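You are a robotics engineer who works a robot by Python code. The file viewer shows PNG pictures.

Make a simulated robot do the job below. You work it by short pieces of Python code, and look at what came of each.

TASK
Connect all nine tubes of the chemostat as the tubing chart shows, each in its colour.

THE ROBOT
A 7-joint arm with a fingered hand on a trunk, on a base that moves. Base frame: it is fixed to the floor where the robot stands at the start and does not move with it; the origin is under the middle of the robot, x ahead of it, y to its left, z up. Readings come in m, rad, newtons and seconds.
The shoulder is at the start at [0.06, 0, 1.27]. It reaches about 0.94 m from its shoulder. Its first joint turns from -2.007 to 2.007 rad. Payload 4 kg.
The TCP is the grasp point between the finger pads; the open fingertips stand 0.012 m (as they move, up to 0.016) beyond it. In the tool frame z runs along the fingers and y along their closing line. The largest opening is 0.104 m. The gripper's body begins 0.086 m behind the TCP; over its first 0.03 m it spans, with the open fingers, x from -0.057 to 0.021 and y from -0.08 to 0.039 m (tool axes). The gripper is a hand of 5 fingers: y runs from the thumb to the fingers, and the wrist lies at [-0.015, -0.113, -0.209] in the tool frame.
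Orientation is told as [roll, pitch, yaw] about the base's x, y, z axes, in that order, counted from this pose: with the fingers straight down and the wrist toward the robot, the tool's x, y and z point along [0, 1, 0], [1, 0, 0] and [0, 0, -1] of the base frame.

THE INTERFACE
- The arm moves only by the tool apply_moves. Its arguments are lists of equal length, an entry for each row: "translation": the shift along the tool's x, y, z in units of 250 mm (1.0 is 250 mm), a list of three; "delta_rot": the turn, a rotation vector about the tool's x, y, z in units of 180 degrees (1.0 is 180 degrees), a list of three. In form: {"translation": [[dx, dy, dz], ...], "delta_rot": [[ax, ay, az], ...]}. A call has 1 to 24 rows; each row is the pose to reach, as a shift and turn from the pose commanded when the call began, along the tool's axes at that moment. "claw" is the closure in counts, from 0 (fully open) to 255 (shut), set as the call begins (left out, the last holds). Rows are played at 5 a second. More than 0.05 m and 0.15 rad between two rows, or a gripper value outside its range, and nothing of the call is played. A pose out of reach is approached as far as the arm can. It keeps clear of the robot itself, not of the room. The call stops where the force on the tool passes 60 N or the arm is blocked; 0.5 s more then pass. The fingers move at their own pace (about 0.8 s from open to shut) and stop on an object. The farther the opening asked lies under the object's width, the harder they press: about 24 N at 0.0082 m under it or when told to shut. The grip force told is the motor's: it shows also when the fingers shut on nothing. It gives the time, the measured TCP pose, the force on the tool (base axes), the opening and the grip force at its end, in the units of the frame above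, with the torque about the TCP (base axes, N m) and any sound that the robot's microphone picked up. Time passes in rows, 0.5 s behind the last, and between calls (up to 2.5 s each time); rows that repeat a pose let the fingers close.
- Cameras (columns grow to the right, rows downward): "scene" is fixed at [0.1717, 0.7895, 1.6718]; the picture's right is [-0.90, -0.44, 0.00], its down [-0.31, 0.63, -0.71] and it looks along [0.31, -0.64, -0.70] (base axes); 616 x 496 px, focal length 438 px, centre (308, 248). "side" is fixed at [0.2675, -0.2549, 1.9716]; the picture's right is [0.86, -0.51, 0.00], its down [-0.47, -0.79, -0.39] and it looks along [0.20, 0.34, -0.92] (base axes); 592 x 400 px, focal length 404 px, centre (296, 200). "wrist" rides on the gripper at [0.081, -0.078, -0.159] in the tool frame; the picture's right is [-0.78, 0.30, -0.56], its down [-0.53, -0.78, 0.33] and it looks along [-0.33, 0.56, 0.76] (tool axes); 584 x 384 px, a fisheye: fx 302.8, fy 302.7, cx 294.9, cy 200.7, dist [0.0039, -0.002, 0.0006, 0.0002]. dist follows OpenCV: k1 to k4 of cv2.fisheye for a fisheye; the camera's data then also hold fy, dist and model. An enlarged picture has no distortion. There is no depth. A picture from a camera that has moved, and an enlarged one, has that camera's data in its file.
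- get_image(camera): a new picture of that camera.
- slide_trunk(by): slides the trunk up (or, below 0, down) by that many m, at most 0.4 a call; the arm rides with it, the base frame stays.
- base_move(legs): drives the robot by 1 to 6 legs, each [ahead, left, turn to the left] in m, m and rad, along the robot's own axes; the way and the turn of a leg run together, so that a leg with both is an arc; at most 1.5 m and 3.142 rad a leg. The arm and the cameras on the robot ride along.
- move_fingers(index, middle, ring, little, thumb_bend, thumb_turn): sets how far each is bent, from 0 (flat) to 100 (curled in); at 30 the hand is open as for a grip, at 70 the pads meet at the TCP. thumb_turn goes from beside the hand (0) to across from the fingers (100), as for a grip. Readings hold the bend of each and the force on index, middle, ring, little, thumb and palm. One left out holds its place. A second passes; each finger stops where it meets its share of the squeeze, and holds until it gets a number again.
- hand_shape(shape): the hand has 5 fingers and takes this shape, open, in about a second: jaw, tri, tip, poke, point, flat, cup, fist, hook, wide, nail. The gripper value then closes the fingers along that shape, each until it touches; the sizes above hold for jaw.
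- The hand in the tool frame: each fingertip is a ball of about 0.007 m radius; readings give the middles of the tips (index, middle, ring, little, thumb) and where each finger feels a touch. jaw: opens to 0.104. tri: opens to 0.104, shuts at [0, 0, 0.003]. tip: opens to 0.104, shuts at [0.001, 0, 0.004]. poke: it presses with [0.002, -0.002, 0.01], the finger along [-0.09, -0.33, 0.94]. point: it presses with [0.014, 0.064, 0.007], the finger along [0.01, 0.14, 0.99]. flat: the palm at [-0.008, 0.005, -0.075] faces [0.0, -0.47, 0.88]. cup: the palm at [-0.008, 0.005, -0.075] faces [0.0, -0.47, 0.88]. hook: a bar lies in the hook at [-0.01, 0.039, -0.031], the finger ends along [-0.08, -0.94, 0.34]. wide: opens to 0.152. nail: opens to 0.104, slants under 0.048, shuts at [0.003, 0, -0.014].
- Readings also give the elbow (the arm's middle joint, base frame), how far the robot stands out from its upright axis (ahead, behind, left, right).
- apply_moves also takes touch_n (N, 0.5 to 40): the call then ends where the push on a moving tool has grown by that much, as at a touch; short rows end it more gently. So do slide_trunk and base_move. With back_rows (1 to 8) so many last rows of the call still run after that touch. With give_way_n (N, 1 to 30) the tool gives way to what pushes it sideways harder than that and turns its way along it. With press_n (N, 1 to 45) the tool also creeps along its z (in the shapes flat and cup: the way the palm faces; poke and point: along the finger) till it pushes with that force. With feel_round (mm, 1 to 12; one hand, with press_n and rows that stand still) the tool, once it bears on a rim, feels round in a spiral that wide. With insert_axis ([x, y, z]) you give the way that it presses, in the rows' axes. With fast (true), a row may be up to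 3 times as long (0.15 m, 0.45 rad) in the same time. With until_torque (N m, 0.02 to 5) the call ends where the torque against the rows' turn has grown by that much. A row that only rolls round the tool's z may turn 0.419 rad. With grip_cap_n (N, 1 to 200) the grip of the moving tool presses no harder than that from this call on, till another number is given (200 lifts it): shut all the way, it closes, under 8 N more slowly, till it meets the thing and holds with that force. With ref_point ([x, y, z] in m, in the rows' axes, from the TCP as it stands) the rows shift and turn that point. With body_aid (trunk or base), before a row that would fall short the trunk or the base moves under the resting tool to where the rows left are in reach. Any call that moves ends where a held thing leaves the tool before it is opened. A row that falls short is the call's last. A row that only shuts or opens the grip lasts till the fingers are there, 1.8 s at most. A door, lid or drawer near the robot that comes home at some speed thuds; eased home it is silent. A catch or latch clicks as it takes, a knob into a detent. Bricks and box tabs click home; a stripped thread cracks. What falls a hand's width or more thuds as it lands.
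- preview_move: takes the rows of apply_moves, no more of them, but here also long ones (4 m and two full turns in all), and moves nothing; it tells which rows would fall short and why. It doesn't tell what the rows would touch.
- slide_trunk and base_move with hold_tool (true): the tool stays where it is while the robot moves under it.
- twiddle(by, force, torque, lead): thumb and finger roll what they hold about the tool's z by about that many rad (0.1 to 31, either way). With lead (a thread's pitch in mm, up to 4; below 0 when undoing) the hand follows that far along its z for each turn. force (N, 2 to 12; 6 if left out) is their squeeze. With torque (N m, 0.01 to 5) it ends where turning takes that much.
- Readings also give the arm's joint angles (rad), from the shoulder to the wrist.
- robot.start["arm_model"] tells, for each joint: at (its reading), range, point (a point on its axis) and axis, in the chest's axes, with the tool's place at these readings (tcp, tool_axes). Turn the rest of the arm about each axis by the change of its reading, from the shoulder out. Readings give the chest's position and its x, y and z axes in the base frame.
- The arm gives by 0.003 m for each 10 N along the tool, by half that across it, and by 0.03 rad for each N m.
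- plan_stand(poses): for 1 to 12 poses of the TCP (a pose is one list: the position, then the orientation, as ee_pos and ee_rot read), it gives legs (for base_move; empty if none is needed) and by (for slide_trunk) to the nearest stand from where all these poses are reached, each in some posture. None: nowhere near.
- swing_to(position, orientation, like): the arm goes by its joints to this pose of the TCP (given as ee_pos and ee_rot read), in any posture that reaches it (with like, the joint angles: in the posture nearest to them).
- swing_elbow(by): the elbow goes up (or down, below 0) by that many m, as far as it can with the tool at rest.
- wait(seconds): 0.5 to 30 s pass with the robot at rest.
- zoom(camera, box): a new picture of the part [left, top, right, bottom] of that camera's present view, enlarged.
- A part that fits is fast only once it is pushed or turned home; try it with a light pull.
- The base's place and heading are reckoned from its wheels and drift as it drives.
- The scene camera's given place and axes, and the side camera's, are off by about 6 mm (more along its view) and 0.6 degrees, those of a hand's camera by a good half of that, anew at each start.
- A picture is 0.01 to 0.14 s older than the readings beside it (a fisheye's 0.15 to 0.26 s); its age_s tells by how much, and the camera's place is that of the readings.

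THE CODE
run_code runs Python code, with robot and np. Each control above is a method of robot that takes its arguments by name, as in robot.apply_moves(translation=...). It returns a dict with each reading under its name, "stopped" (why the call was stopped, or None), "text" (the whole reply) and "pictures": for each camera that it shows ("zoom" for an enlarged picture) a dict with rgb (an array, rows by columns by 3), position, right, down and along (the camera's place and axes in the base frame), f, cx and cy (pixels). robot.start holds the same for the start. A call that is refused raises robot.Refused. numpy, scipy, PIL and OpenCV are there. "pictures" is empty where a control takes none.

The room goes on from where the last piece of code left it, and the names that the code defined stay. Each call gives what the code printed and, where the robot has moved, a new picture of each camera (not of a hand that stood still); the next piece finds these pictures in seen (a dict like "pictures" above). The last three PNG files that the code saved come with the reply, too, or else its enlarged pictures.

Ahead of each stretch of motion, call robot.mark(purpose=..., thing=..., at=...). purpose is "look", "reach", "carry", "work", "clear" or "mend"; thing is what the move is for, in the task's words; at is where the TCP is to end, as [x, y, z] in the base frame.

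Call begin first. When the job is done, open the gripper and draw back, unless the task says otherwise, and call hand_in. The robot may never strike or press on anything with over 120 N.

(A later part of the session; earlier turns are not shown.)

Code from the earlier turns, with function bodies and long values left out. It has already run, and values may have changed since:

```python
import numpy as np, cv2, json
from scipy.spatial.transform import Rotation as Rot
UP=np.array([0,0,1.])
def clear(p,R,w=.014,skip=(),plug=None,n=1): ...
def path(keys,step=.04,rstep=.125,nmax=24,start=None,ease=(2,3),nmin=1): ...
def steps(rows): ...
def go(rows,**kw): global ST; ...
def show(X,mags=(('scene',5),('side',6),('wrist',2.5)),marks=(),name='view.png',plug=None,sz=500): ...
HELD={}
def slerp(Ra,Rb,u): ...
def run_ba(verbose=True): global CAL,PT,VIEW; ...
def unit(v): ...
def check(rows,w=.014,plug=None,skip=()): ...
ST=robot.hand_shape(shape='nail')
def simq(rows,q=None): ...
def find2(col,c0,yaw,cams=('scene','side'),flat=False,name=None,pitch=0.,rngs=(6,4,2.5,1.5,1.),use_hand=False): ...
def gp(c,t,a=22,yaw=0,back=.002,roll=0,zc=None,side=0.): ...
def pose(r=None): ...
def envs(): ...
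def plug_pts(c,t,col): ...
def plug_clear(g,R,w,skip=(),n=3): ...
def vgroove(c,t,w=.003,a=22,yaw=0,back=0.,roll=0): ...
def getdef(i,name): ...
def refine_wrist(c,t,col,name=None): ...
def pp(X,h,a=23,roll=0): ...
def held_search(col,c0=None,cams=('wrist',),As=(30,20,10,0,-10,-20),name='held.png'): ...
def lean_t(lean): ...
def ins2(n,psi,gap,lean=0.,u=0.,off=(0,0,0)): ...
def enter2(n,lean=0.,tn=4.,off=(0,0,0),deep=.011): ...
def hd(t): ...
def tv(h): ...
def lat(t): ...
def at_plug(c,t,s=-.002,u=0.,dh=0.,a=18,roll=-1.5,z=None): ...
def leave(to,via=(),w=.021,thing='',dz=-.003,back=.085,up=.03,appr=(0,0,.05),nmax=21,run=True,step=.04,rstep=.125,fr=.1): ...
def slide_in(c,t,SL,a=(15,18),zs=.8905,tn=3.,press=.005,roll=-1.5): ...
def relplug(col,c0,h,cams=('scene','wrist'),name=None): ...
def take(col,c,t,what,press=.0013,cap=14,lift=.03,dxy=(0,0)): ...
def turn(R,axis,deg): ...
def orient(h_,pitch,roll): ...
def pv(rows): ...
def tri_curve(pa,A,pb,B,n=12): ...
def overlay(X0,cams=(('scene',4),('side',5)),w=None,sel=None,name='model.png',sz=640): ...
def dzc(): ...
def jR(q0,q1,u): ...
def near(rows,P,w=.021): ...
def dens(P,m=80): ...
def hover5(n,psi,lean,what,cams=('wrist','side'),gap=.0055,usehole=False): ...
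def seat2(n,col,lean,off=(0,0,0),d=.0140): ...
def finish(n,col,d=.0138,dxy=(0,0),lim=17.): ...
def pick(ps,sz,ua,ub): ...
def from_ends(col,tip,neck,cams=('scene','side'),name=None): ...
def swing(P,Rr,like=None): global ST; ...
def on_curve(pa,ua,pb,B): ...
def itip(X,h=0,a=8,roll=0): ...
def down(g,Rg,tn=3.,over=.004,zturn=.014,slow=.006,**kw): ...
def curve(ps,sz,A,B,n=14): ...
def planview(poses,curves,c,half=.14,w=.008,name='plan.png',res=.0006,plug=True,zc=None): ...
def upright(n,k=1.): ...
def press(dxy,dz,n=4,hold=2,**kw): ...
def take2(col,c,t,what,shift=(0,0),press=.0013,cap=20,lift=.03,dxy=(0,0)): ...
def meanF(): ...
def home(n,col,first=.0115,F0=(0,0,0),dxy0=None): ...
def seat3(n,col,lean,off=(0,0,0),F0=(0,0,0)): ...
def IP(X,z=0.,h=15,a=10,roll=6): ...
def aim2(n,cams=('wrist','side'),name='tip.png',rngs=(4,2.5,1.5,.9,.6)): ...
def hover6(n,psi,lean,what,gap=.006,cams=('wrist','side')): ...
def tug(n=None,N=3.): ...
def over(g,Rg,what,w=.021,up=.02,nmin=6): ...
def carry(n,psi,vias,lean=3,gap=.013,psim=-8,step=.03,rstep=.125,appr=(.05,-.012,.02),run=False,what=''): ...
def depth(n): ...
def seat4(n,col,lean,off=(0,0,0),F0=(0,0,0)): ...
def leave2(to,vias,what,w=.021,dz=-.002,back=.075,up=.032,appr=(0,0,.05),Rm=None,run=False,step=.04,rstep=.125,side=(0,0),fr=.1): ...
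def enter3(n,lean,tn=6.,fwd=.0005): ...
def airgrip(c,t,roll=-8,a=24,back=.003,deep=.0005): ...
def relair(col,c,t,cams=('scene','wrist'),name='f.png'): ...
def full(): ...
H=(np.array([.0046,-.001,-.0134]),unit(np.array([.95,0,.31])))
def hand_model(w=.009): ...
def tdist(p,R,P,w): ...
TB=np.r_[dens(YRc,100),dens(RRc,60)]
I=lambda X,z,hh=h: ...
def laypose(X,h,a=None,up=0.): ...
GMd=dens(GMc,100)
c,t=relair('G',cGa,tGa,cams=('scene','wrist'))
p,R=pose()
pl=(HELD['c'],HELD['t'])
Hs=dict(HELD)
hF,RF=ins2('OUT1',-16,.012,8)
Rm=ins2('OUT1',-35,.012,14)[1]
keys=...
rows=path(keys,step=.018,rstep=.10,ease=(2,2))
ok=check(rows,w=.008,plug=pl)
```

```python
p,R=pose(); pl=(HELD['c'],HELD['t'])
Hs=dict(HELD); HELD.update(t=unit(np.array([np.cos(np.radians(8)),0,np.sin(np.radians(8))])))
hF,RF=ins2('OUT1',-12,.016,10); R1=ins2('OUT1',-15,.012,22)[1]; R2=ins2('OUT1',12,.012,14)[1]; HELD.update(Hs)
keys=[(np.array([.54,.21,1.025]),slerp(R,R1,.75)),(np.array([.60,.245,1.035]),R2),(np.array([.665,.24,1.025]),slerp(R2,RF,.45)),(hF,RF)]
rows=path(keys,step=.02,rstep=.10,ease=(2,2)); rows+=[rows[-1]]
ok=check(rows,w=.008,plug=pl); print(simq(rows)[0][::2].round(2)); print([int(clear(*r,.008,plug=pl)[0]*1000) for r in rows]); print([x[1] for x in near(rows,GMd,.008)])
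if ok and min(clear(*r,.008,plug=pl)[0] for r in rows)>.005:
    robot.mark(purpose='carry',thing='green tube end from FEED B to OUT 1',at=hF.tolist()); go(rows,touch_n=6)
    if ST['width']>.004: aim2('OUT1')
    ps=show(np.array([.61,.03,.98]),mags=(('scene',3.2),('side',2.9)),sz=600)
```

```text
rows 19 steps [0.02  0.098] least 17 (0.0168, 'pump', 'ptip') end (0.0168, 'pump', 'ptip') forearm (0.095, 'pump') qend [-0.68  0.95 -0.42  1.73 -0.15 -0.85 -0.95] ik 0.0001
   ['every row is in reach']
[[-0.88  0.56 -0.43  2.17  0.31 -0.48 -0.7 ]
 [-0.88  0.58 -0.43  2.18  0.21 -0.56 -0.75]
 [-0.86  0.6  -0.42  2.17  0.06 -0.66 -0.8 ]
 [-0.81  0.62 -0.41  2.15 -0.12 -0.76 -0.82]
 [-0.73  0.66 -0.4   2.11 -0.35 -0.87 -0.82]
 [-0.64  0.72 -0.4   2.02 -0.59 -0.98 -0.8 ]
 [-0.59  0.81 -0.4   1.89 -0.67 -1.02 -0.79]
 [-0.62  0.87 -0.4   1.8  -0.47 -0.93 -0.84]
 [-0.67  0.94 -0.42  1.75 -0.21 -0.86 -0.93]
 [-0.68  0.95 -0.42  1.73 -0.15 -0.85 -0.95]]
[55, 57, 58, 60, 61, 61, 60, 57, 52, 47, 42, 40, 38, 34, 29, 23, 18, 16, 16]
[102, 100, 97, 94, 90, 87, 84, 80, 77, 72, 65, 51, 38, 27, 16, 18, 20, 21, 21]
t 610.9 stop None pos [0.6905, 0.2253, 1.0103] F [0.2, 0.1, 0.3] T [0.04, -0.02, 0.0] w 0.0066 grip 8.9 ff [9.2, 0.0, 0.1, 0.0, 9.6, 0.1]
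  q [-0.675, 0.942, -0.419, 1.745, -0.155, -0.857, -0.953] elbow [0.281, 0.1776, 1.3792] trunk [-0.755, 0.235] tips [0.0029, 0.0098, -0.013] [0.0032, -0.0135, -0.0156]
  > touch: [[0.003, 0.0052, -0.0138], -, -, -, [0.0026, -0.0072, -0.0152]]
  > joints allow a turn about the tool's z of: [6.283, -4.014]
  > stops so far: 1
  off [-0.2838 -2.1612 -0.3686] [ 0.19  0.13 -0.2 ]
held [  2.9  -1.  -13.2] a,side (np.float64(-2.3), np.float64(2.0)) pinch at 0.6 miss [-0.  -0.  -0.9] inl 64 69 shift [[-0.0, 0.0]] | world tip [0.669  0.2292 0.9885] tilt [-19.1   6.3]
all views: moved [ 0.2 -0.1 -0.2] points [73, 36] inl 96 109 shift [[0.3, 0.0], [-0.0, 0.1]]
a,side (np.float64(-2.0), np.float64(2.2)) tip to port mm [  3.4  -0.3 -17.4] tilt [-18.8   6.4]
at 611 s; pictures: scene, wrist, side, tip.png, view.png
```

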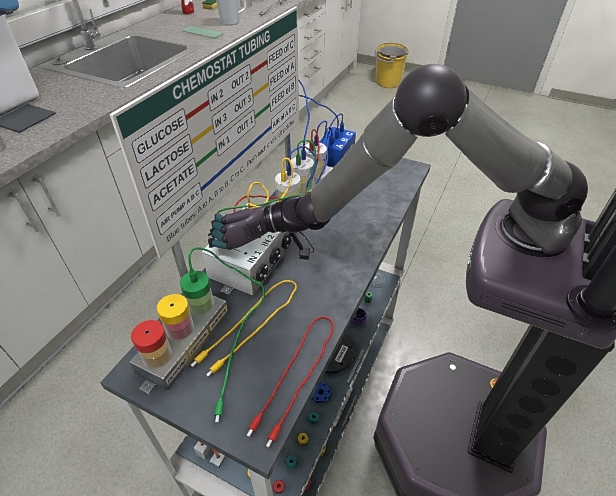

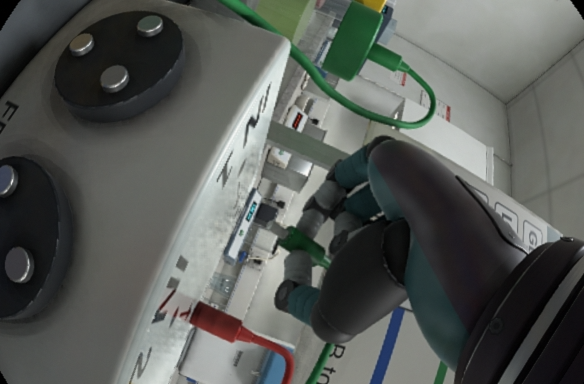

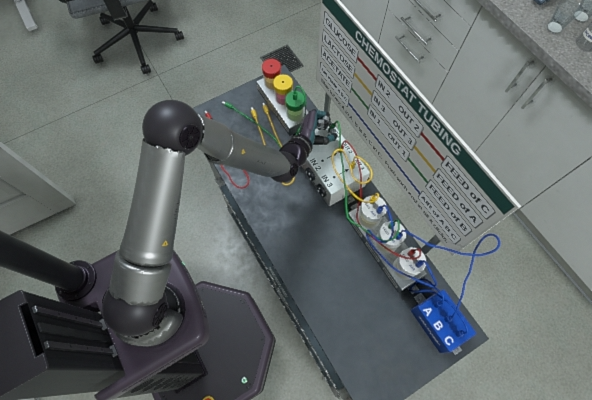

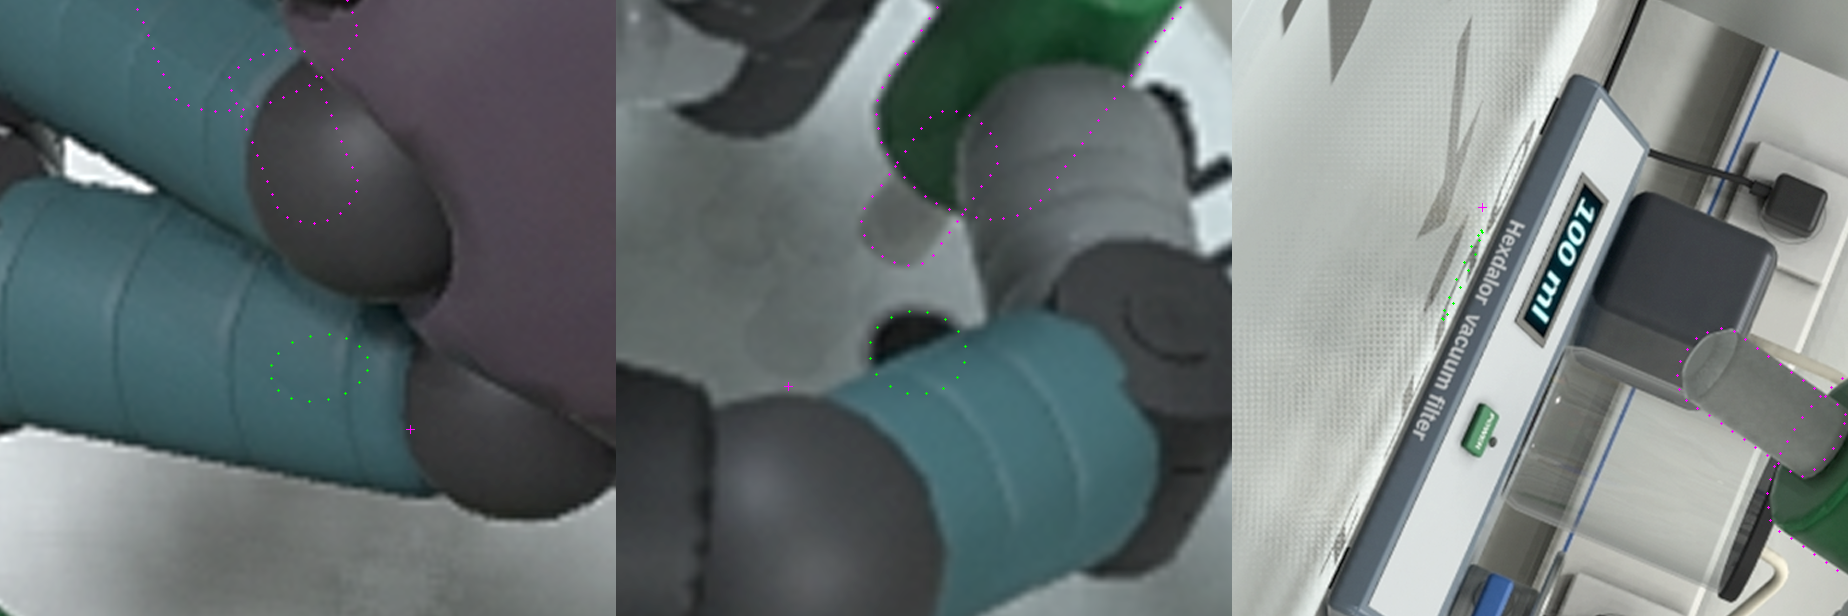

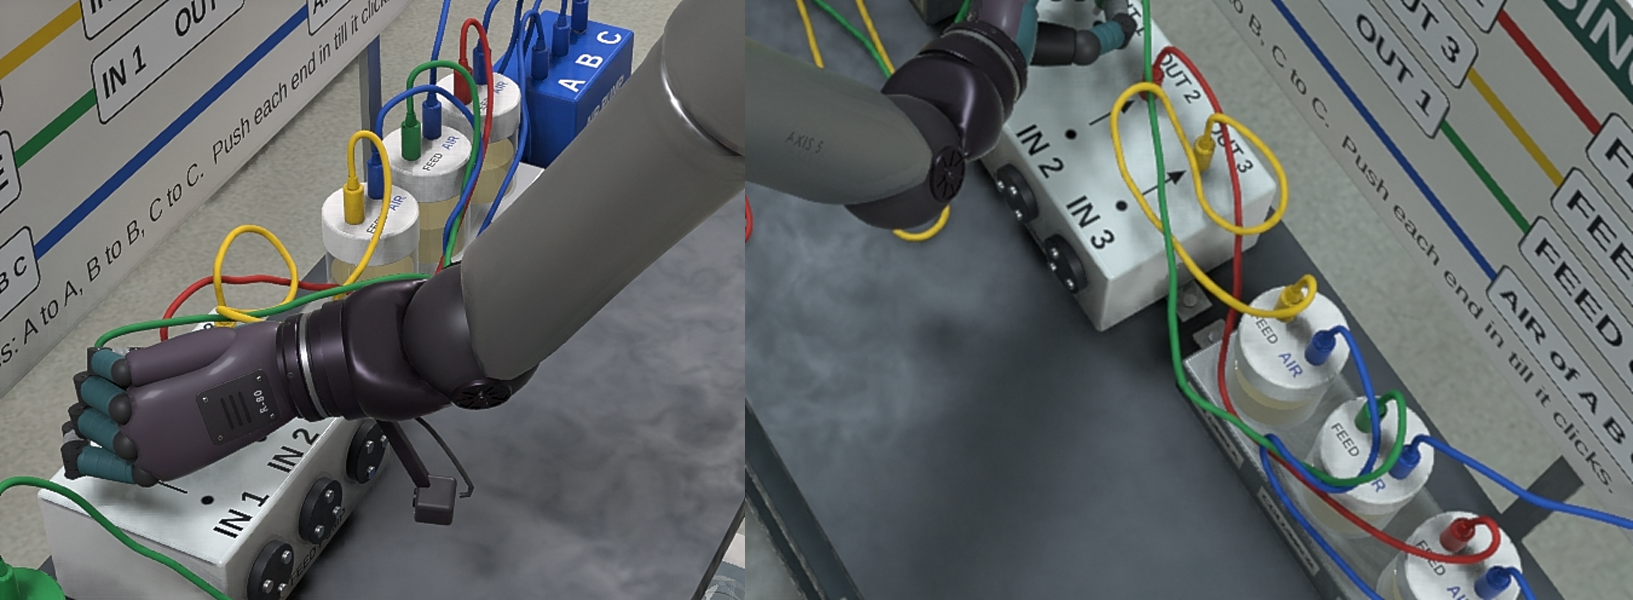

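```python
for lean in(6,9,12,15,18):
    for psi in(-12,-18):
        print(lean,psi,[(round(x[0]*1000,1),x[1],x[2]) for x in clear(*ins2('OUT1',psi,-.0125,lean,1),.008,n=4)],tdist(*ins2('OUT1',psi,-.0125,lean,1),GMd,.021))
nm,X,r=hand_model(.008)
for lean in(9,12,15):
    p_,R_=ins2('OUT1',-14,-.0125,lean,1); Xw=p_+X@R_.T; k=[i for i in range(len(nm)) if Xw[i,0]>.57 and Xw[i,1]<.28]; print(lean,sorted([(round((Xw[i,2]-r[i]-.971)*1000,1),nm[i]) for i in k])[:9])
```

```text
6 -12 [(-1.8, 'pump', 'palm'), (12.8, 'table', 'cam'), (17.0, 'plugOUT2', 'tIP'), (20.3, 'rollers', 'palm')] (8, 'iMCP')
6 -18 [(-1.8, 'pump', 'palm'), (12.8, 'table', 'cam'), (20.3, 'plugOUT2', 'tIP'), (20.5, 'rollers', 'palm')] (4, 'palm')
9 -12 [(2.1, 'pump', 'palm'), (16.9, 'plugOUT2', 'tIP'), (20.9, 'neckOUT2', 'tIP'), (21.2, 'table', 'cam')] (8, 'iMCP')
9 -18 [(2.1, 'pump', 'palm'), (20.2, 'plugOUT2', 'tIP'), (21.2, 'table', 'cam'), (24.2, 'neckOUT2', 'tIP')] (4, 'iMCP')
12 -12 [(4.0, 'pump', 'iDIP'), (16.8, 'plugOUT2', 'tIP'), (20.8, 'neckOUT2', 'tIP'), (29.0, 'rollers', 'tbase')] (9, 'iMCP')
12 -18 [(4.0, 'pump', 'iDIP'), (20.1, 'plugOUT2', 'tIP'), (24.1, 'neckOUT2', 'tIP'), (28.7, 'rollers', 'tbase')] (5, 'iMCP')
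15 -12 [(4.2, 'pump', 'iDIP'), (16.7, 'plugOUT2', 'tIP'), (20.7, 'neckOUT2', 'tIP'), (32.9, 'rollers', 'tbase')] (9, 'iPIP')
15 -18 [(4.2, 'pump', 'iDIP'), (19.9, 'plugOUT2', 'tIP'), (23.9, 'neckOUT2', 'tIP'), (32.6, 'rollers', 'tbase')] (5, 'iMCP')
18 -12 [(4.4, 'pump', 'iDIP'), (16.6, 'plugOUT2', 'tIP'), (20.6, 'neckOUT2', 'tIP'), (36.8, 'rollers', 'tbase')] (10, 'iPIP')
18 -18 [(4.4, 'pump', 'iDIP'), (19.8, 'plugOUT2', 'tIP'), (23.8, 'neckOUT2', 'tIP'), (36.5, 'rollers', 'tbase')] (6, 'iMCP')
9 [(np.float64(2.0), 'palm'), (np.float64(2.7), 'tMCP'), (np.float64(2.7), 'tbase'), (np.float64(2.8), 'tMCP'), (np.float64(2.8), 'tMCP'), (np.float64(2.9), 'tMCP'), (np.float64(3.4), 'iPIP'), (np.float64(3.4), 'tIP'), (np.float64(3.5), 'iPIP')]
12 [(np.float64(3.9), 'iDIP'), (np.float64(4.2), 'iDIP'), (np.float64(4.6), 'iPIP'), (np.float64(4.6), 'itip'), (np.float64(5.1), 'iPIP'), (np.float64(5.3), 'tMCP'), (np.float64(5.4), 'itip'), (np.float64(5.4), 'tIP'), (np.float64(5.5), 'tIP')]
15 [(np.float64(4.1), 'iDIP'), (np.float64(4.8), 'itip'), (np.float64(4.9), 'iDIP'), (np.float64(5.4), 'itip'), (np.float64(5.7), 'iPIP'), (np.float64(6.1), 'tIP'), (np.float64(6.1), 'ttip'), (np.float64(6.1), 'ttip'), (np.float64(6.1), 'ttip')]
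at 611 s; pictures: none, as the robot has not moved
```

```python
e=hover6('OUT1',-14,13,'green tube end from FEED B to OUT 1',gap=.005)
```

```text
seated [(0.0033, 'pump', 'iDIP'), (0.0135, 'plugOUT2', 'tIP'), (0.0175, 'neckOUT2', 'tIP')]
rows 5 steps [0.004 0.058] least 3 (0.0049, 'pump', 'ptip') end (0.0049, 'pump', 'ptip') forearm (0.08, 'pump') qend [-0.74  1.03 -0.46  1.73  0.01 -0.95 -1.09] ik 0.0
   ['every row is in reach']
t 612.6 stop None pos [0.6901, 0.2242, 1.0005] F [-0.5, -0.1, -0.3] T [0.05, 0.01, 0.0] w 0.0066 grip 8.9 ff [9.2, 0.1, 0.1, 0.0, 9.6, 0.0]
  q [-0.737, 1.03, -0.459, 1.738, -0.002, -0.962, -1.091] elbow [0.2833, 0.1988, 1.3554] trunk [-0.755, 0.235] tips [0.0029, 0.0098, -0.013] [0.0032, -0.0135, -0.0156]
  > touch: [[0.0028, 0.0054, -0.0142], -, -, -, [0.002, -0.0087, -0.0157]]
  > joints allow a turn about the tool's z of: [6.109, -4.014]
  > stops so far: 1
  off [-0.79   -1.1412 -0.044 ] [-0.17 -0.17  0.32]
held [  2.9  -1.1 -13.1] a,side (np.float64(-2.3), np.float64(2.8)) pinch at 0.2 miss [-0.  -0.2 -1.1] inl 37 42 shift [[-0.0, 0.0]] | world tip [0.6717 0.2284 0.9761] tilt [-12.5   3.5]
all views: moved [0.5 0.1 0.6] points [44, 25] inl 54 69 shift [[-0.3, -0.2], [0.1, -0.1]]
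a,side (np.float64(-1.7), np.float64(2.9)) tip to port mm [ 0.2  0.4 -5.7] tilt [-11.9   3.5]
at 613 s; pictures: scene, wrist, side, tip.png
```

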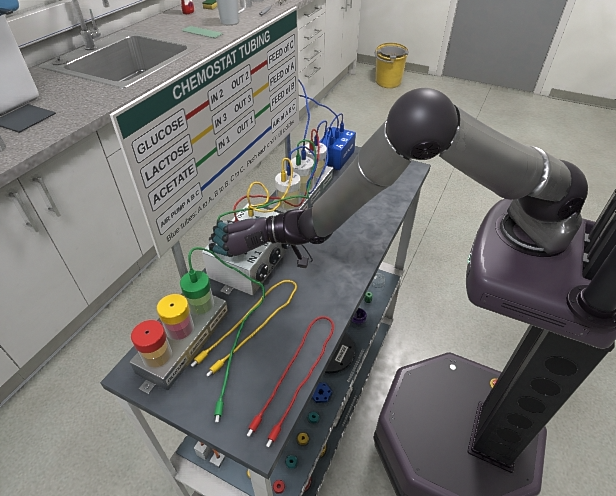

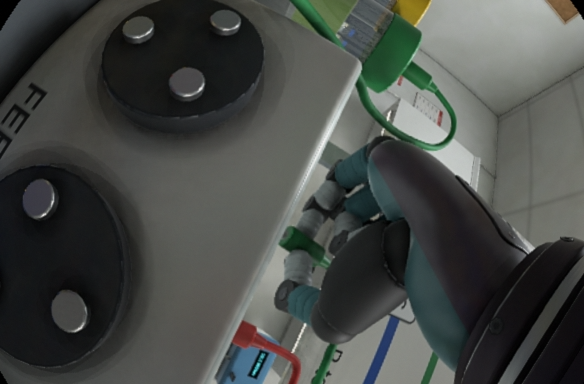

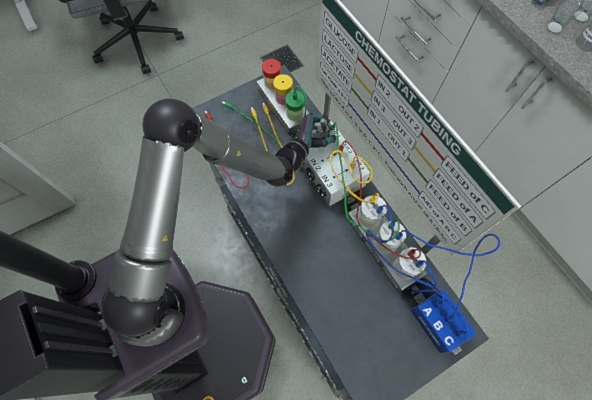

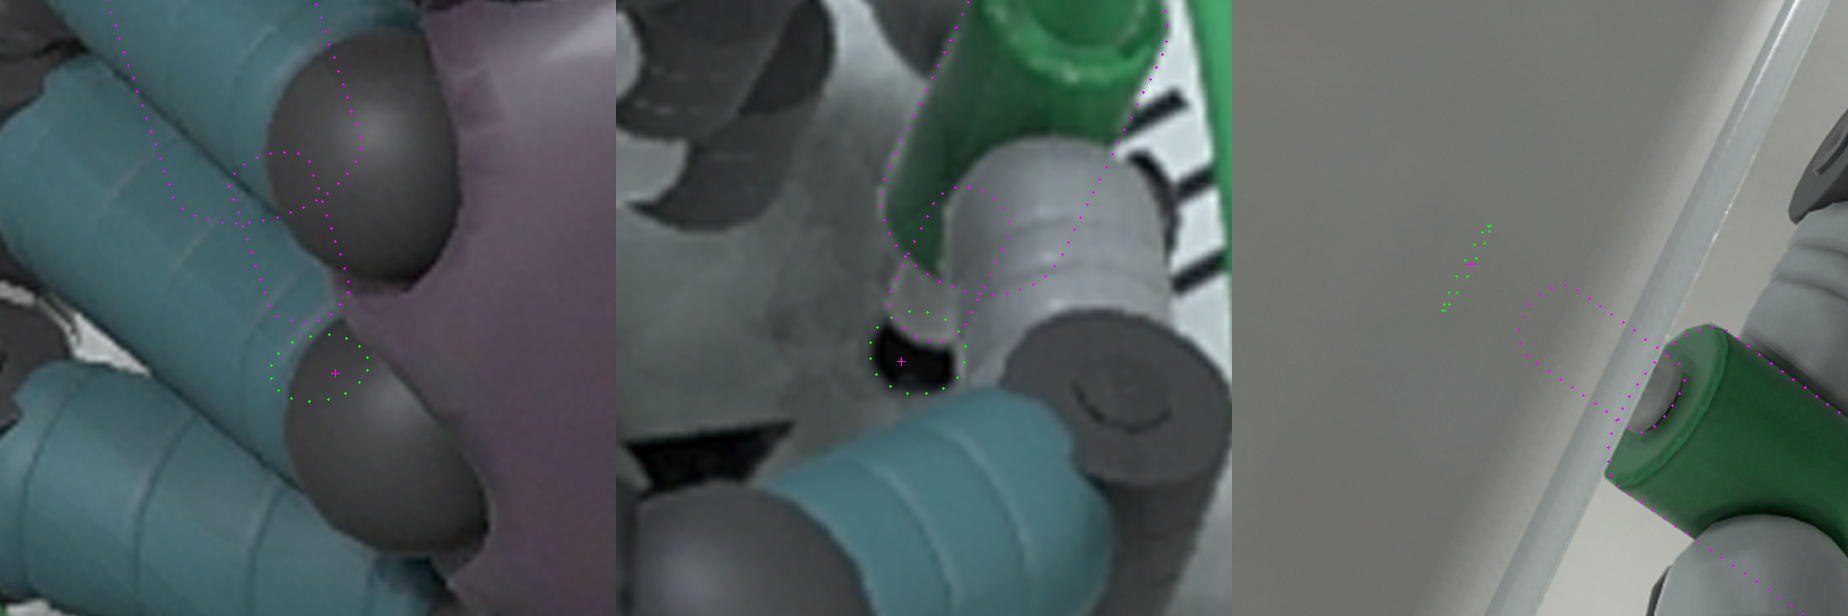

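```python
Hs=dict(HELD); TL=HELD['c']+.025*HELD['t']
try: e=enter3('OUT1',12.5)
except Exception as ex: print('fit failed',ex)
p,R=pose(); print('tip by the old hold',(PT['OUT1']-(p+R@(Hs['c']+.025*(R.T@-UP))))*1000)
```

```text
t 615.2 stop stopped in row 9: the force on the tool changed by as much as was asked; the commanded pose now lies on the row's line, as far along as the tool got pos [0.6868, 0.2274, 0.9875] F [0.1, 0.2, 2.8] T [0.02, -0.02, 0.0] w 0.0059 grip 19.8 ff [17.4, 0.0, 0.0, 0.0, 17.2, 0.0]
  q [-0.744, 1.056, -0.454, 1.733, 0.017, -0.967, -1.105] elbow [0.2824, 0.2047, 1.3479] trunk [-0.755, 0.235] tips [0.0043, 0.0086, -0.0126] [0.0033, -0.012, -0.0158]
  > touch: [[0.0034, 0.0063, -0.0132], -, -, -, [0.0031, -0.0072, -0.0153]]
  > joints allow a turn about the tool's z of: [6.109, -4.014]
  > stops so far: 1
  > stopped in row 9: the force on the tool changed by as much as was asked; the commanded pose now lies on the row's line, as far along as the tool got
  off [1.8032 0.4342 2.8321] [-0.02  0.17 -0.03]
held [ -1.6  -1.6 -15.5] a,side (np.float64(23.6), np.float64(-16.2)) pinch at 4.3 miss [ 0.7  1.7 -0.4] inl 5 8 shift [[-0.0, 0.0]] | world tip [0.6753 0.2203 0.9693] tilt [  7.4 -21.1]
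all views: moved [ 0.6 -0.9  0.1] points [8, 14] inl 11 22 shift [[-0.1, 0.2], [0.0, 0.0]]
a,side (np.float64(31.3), np.float64(-20.6)) tip to port mm [-5.6 11.8 -0.1] tilt [ 12.9 -26.4]
tip by the old hold [-1.4257 -0.6856  7.8513]
at 615 s; pictures: scene, wrist, side, tip.png
```

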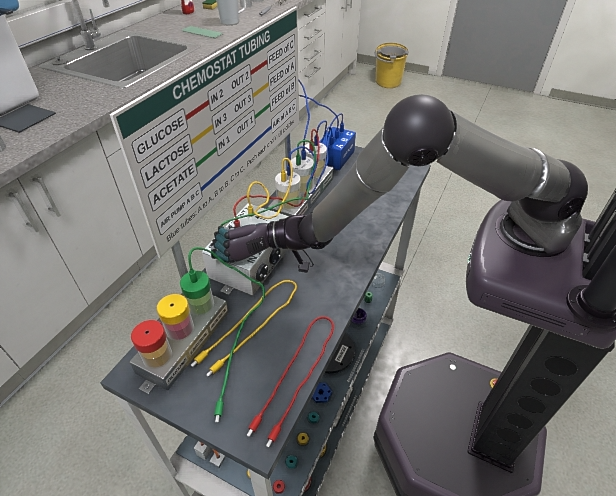

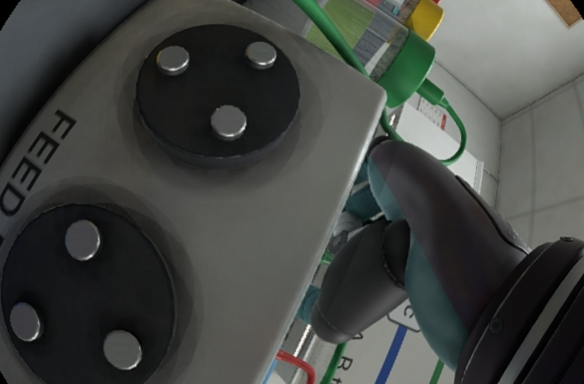

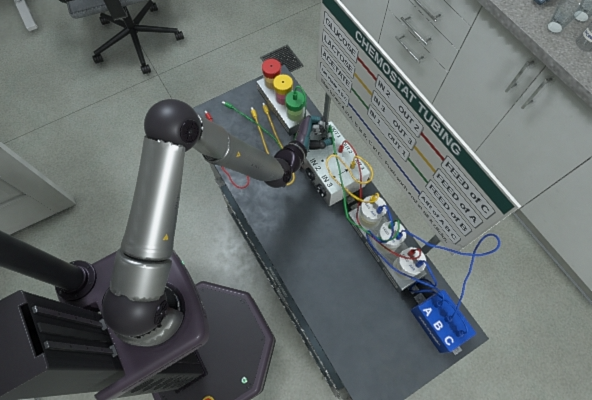

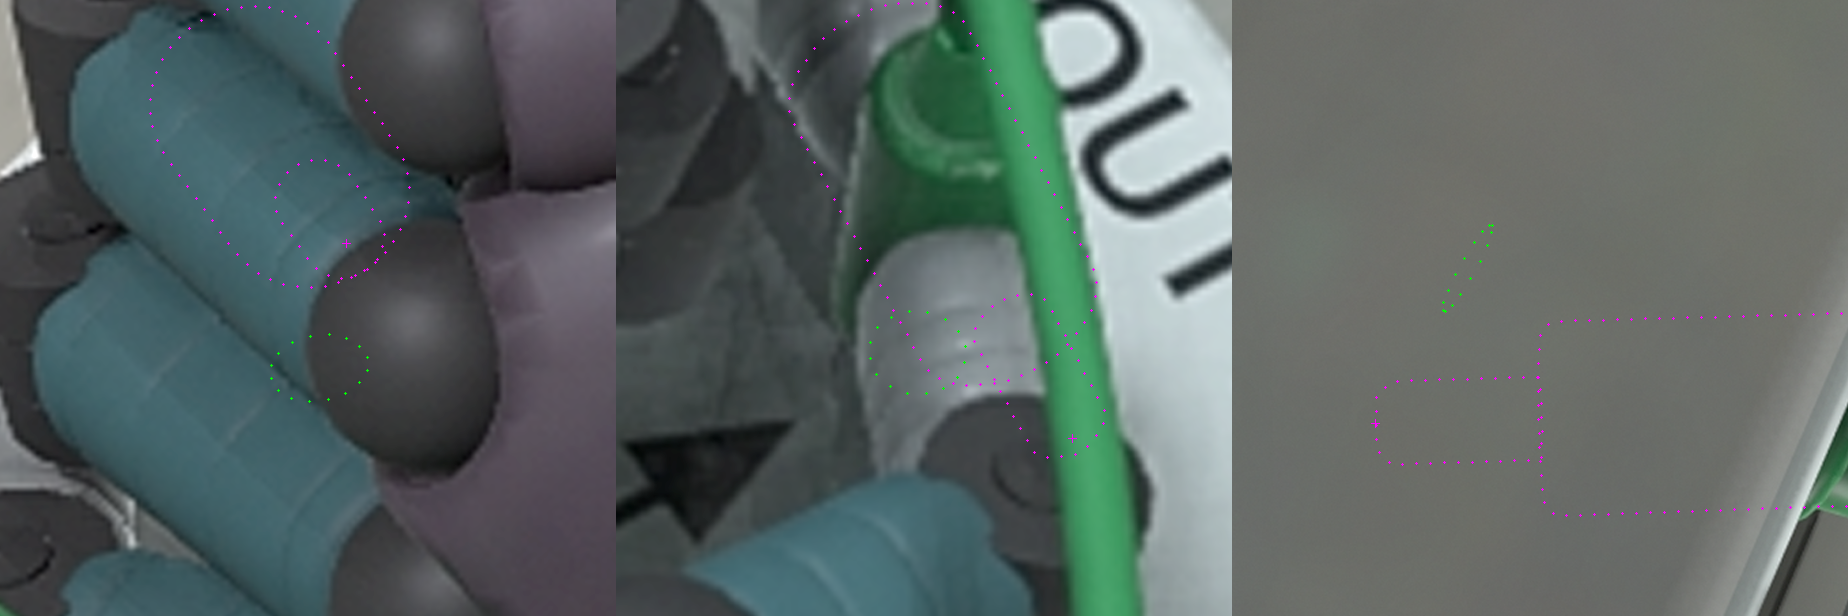

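```python
p,R=pose(); HELD.update(c=Hs['c'],t=R.T@-UP)
ok=home('OUT1','G',first=.0115,dxy0=np.array([-.0006,0.]))
```

```text
t 616.8 stop None pos [0.6863, 0.2278, 0.9817] F [0.0, -0.6, 11.9] T [0.11, 0.14, 0.06] w 0.006 grip 22.1 ff [18.4, 0.0, 0.0, 0.0, 20.2, 0.0]
  q [-0.74, 1.079, -0.449, 1.723, 0.028, -0.983, -1.107] elbow [0.2863, 0.2088, 1.3411] trunk [-0.755, 0.235] tips [0.0028, 0.0083, -0.0126] [0.0023, -0.0116, -0.0157]
  > mean force: [0.76, -1.27, 10.83]
  > touch: [[0.004, 0.0057, -0.0147], -, -, -, [0.0024, -0.0069, -0.0156]]
  > joints allow a turn about the tool's z of: [5.934, -4.014]
  > heard: snap
  > stops so far: 1
  off [ 0.4691 -0.2004  5.273 ] [ 0.13 -0.24  0.01]
  sank 6.3 ['heard: snap']
t 618.3 stop None pos [0.6871, 0.2262, 0.9836] F [1.6, -0.1, -3.7] T [-0.04, -0.11, 0.03] w 0.006 grip 22.2 ff [16.4, 0.1, 0.0, 0.0, 17.0, 0.0]
  q [-0.745, 1.065, -0.454, 1.735, 0.023, -0.977, -1.108] elbow [0.2845, 0.2065, 1.345] trunk [-0.755, 0.235] tips [0.0028, 0.0083, -0.0126] [0.0051, -0.0118, -0.0156]
  > touch: [[0.0037, 0.0047, -0.0139], -, -, -, [0.0037, -0.0068, -0.0145]]
  > joints allow a turn about the tool's z of: [6.109, -4.014]
  > stops so far: 1
  off [-0.166  -1.109  -5.9584] [-0.31  0.25 -0.09]
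pull N -3.7
snapped True {'PC': 'B', 'AC': 'B', 'FC': 'R', 'ACE': 'G', 'AB': 'B', 'PB': 'B', 'OUT2': 'R', 'FB': 'G', 'AA': 'B', 'FA': 'Y', 'OUT3': 'Y', 'PA': 'B', 'OUT1': 'G'}
at 618 s; pictures: scene, wrist, side, tip.png
```

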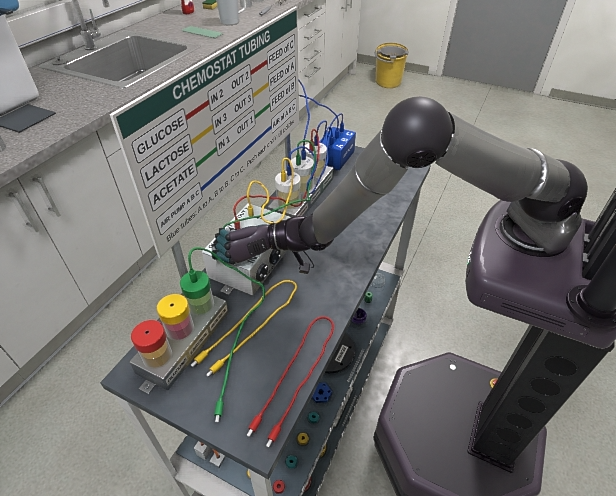

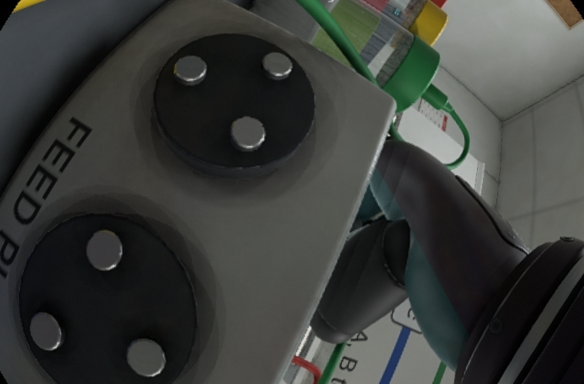

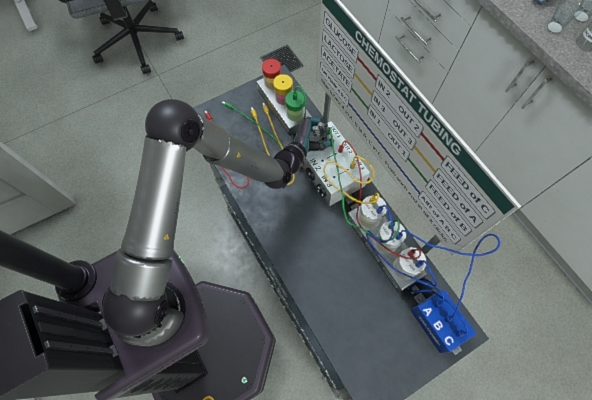

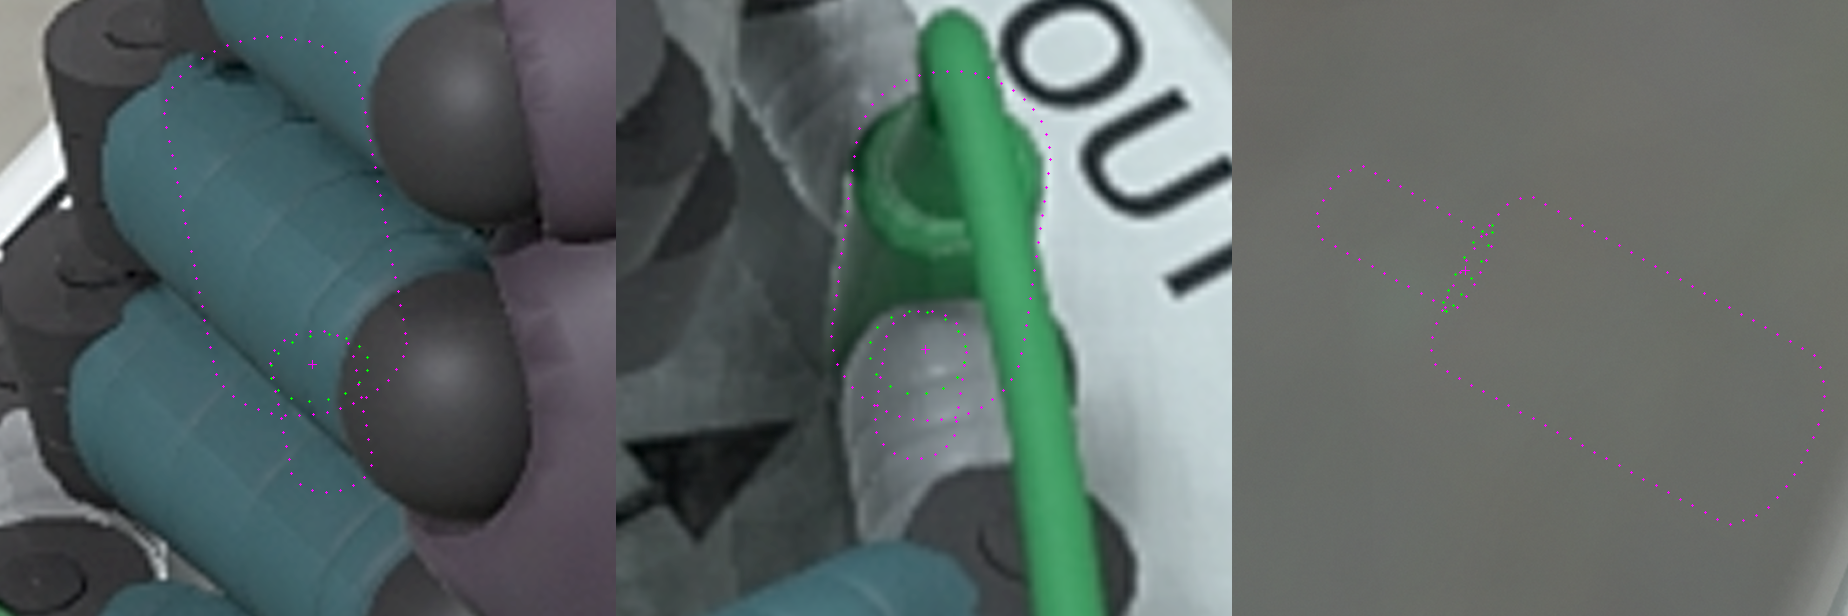

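```python
ps=show(np.array([.635,.12,1.0]),mags=(('scene',5),('side',5)),sz=620,marks=[(PT[n],.004) for n in('IN1','IN2','IN3')])
cGb,tGb=find2('G',(.485,.535),7,flat=True,name='f.png')
```

```text
plug [0.4898 0.5317 0.887 ] yaw -25.9 pitch 0.3 inl 102 109
at 618 s; pictures: view.png, f.png
```

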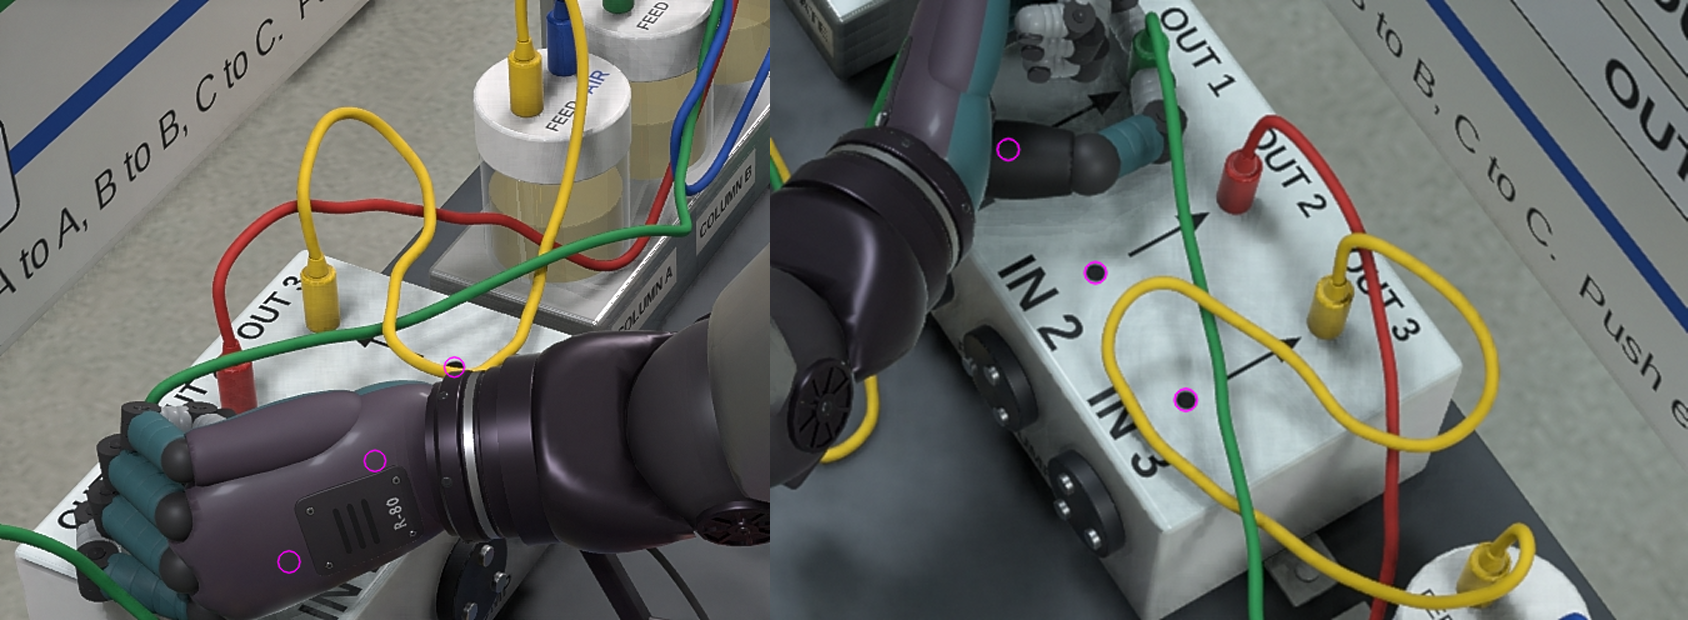

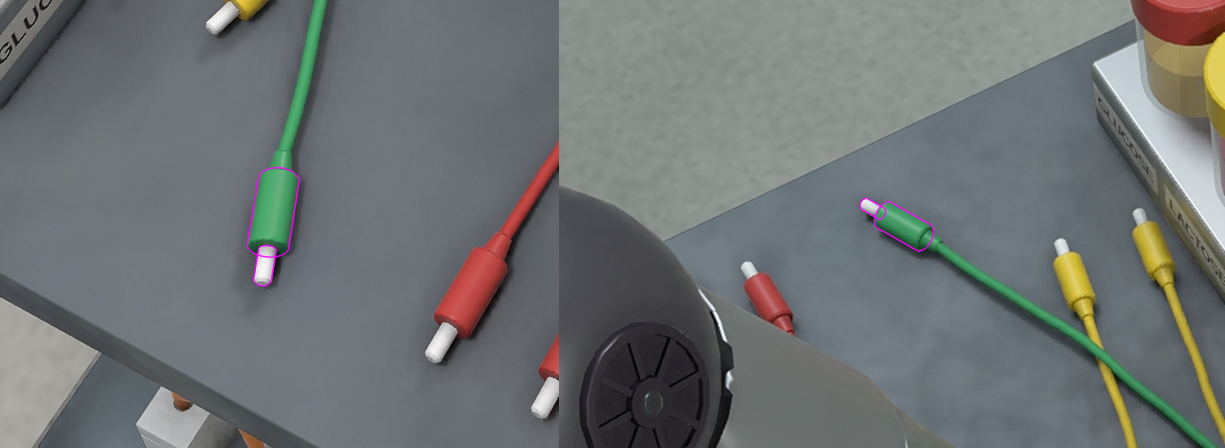

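```python
A=[(317,260),(304,190),(318,130),(348,112),(395,140),(425,195),(428,235),(400,270),(389,320),(410,355),(450,373),(490,368),(520,335),(545,255),(570,170),(580,80),(573,0)]
B=[(1337,280),(1352,242),(1420,275),(1475,325),(1490,380),(1460,435),(1410,445),(1355,420),(1300,365),(1230,315),(1165,283),(1125,300),(1108,350),(1135,420),(1200,480),(1280,530),(1370,585),(1440,602),(1505,580)]
YRc=curve(ps,620,A,B,26); print(YRc.round(3))
A=[(152,400),(175,378),(240,357),(320,340),(400,325),(480,290),(560,255),(620,236)]
B=[(1152,18),(1170,100),(1185,210),(1210,320),(1222,400),(1245,500),(1257,600)]
GRc=curve(ps,620,A,B,10); print(GRc.round(3))
H0=dict(HELD); HELD.update(c=H[0],t=H[1])
poses=[ins2(n,ps_,-.011,3) for n,ps_ in(('IN1',0),('IN2',20),('IN3',20),('IN3',-40))]
planview(poses,[(YRc,(200,170,0)),(GRc,(0,150,0))],np.array([.61,.15,1.02]),half=.13,res=.0006); HELD.update(H0)
```

```text
[[ 0.672  0.109  1.003]
 [ 0.674  0.109  1.021]
 [ 0.682  0.098  1.026]
 [ 0.688  0.082  1.03 ]
 [ 0.688  0.064  1.036]
 [ 0.687  0.046  1.023]
 [ 0.678  0.039  1.012]
 [ 0.664  0.044  0.998]
 [ 0.652  0.062  0.993]
 [ 0.652  0.075  0.987]
 [ 0.644  0.093  0.998]
 [ 0.635  0.114  1.   ]
 [ 0.627  0.128  1.002]
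 [ 0.611  0.141  1.002]
 [ 0.601  0.139  0.998]
 [ 0.59   0.122  0.99 ]
 [ 0.588  0.099  0.99 ]
 [ 0.594  0.085  0.982]
 [ 0.601  0.064  0.982]
 [ 0.602  0.05   0.994]
 [ 0.604  0.038  1.002]
 [ 0.61   0.016  1.008]
 [ 0.615  0.     1.018]
 [ 0.619 -0.01   1.028]
 [ 0.626 -0.021  1.042]
 [ 0.634 -0.028  1.054]]
[[0.667 0.223 1.023]
 [0.659 0.205 1.026]
 [0.651 0.183 1.02 ]
 [0.64  0.159 1.012]
 [0.633 0.138 1.004]
 [0.627 0.117 0.995]
 [0.615 0.093 0.995]
 [0.607 0.071 0.991]
 [0.598 0.049 0.989]
 [0.584 0.026 0.988]]
at 618 s; pictures: plan.png
```

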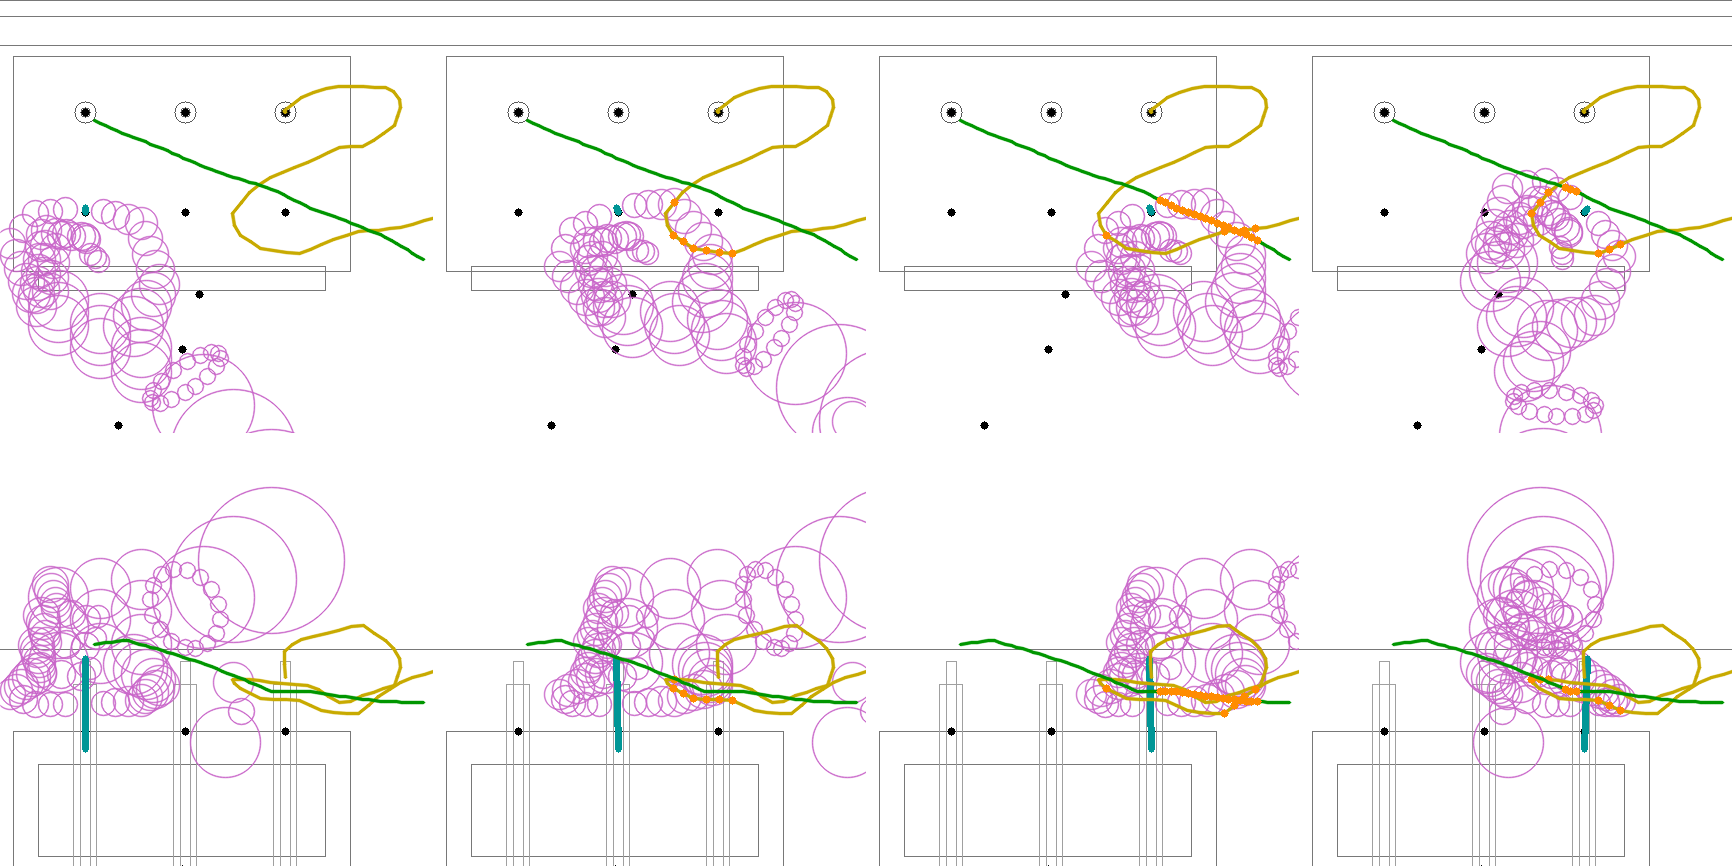

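```python
p,R=pose(); d=unit(np.r_[R[:2,2],0]); p1=p+[0,0,-.0005]
def toGb(yaw,a,yawm,run=False):
    g,Rg=gp(cGb,tGb,a=a,yaw=yaw,back=.003,roll=-1); hov=g+[0,0,.02]
    Rm=Rot.from_rotvec([0,0,np.radians(yawm)]).as_matrix()@R; Rm=slerp(Rm,Rg,.3)
    keys=[(p1-d*.03+[0,-.002,.006],R),(p1+[-.10,.0,.035],slerp(R,Rm,.08)),(np.array([.50,.27,1.035]),slerp(R,Rm,.55)),(np.array([.475,.40,1.0]),slerp(Rm,Rg,.2)),(hov+[0,-.005,.045],slerp(Rm,Rg,.9)),(hov,Rg)]
    rows=[(p1,R),(p1,R)]+path(keys,step=.04,rstep=.135,start=(p1,R),ease=(4,3),nmax=21); rows+=[rows[-1]]
    qs,e=simq(rows+[(g,Rg)]); print(yaw,a,yawm,len(rows),np.round(steps(rows),3),'min|q6|',np.abs(qs[:,5]).min().round(2),'maxdq',np.abs(np.diff(qs,axis=0)).max().round(2),qs[-1].round(2),'GM',min(x[1] for x in near(rows[:-4],GMd,.021)))
    return rows,g,Rg
for yaw in(0,-8,-14):
    for a in(23,):
        for yawm in(-20,-45,-70): toGb(yaw,a,yawm)
```

```text
0 23 -20 24 [0.039 0.13 ] min|q6| 0.02 maxdq 0.21 [-0.91  1.13 -0.14  1.33  2.08  0.16 -1.45] GM 1
0 23 -45 24 [0.04  0.135] min|q6| 0.02 maxdq 0.28 [-0.87  1.13 -0.08  1.33  2.15  0.14 -1.56] GM 2
0 23 -70 24 [0.036 0.145] min|q6| 0.0 maxdq 0.32 [-0.86  1.13 -0.07  1.33  2.17  0.13 -1.59] GM 3
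-8 23 -20 24 [0.039 0.133] min|q6| 0.02 maxdq 0.22 [-1.14  1.18 -0.45  1.35  2.09  0.21 -1.08] GM 1
-8 23 -45 24 [0.04  0.137] min|q6| 0.04 maxdq 0.28 [-1.1   1.16 -0.38  1.35  2.15  0.18 -1.2 ] GM 2
-8 23 -70 24 [0.036 0.146] min|q6| 0.01 maxdq 0.32 [-1.09  1.15 -0.36  1.35  2.18  0.17 -1.24] GM 3
-14 23 -20 24 [0.04  0.135] min|q6| 0.07 maxdq 0.27 [-1.25  1.21 -0.57  1.35  2.02  0.19 -0.82] GM 2
-14 23 -45 24 [0.04  0.139] min|q6| 0.0 maxdq 0.28 [-1.2   1.19 -0.5   1.35  2.09  0.15 -0.94] GM 2
-14 23 -70 24 [0.035 0.148] min|q6| 0.03 maxdq 0.32 [-1.19  1.18 -0.49  1.35  2.11  0.14 -0.97] GM 3
at 618 s; pictures: none, as the robot has not moved
```

```python
rows,g,Rg=toGb(0,23,-20); print(near(rows,GMd,.021)); print([int(clear(*r,.021)[0]*1000) for r in rows]); print(simq(rows)[0][::2].round(2))
```

```text
0 23 -20 24 [0.039 0.13 ] min|q6| 0.02 maxdq 0.21 [-0.91  1.13 -0.14  1.33  2.08  0.16 -1.45] GM 1
[(0, 10, 'iMCP'), (1, 10, 'iMCP'), (2, 8, 'iPIP'), (3, 4, 'iPIP'), (4, 1, 'iPIP'), (5, 23, 'iDIP'), (6, 50, 'iDIP'), (7, 76, 'iDIP'), (8, 97, 'iDIP'), (9, 112, 'itip'), (10, 118, 'iPIP'), (11, 100, 'iDIP'), (12, 83, 'iDIP'), (13, 69, 'itip'), (14, 58, 'itip'), (15, 47, 'ttip'), (16, 39, 'ttip'), (17, 38, 'ttip'), (18, 40, 'ttip'), (19, 44, 'tIP'), (20, 42, 'lDIP'), (21, 38, 'ltip'), (22, 34, 'palm'), (23, 34, 'palm')]
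[2, 2, 5, 9, 16, 28, 41, 64, 86, 103, 109, 111, 111, 107, 104, 98, 90, 83, 72, 57, 42, 28, 19, 19]
[[-0.74  1.07 -0.45  1.73  0.02 -0.97 -1.11]
 [-0.76  1.06 -0.45  1.75  0.03 -0.98 -1.11]
 [-0.82  0.99 -0.45  1.88  0.08 -1.01 -1.14]
 [-0.93  0.83 -0.42  2.07  0.23 -0.99 -1.18]
 [-1.11  0.69 -0.37  2.11  0.64 -0.8  -1.28]
 [-1.21  0.67 -0.34  1.97  1.05 -0.62 -1.42]
 [-1.2   0.72 -0.29  1.8   1.42 -0.49 -1.56]
 [-1.11  0.76 -0.2   1.66  1.67 -0.39 -1.64]
 [-0.99  0.82 -0.09  1.55  1.83 -0.28 -1.67]
 [-0.86  0.9   0.02  1.46  1.93 -0.17 -1.64]
 [-0.81  1.01  0.05  1.38  1.97 -0.02 -1.53]
 [-0.85  1.08 -0.04  1.34  2.01  0.11 -1.45]]
at 618 s; pictures: none, as the robot has not moved
```

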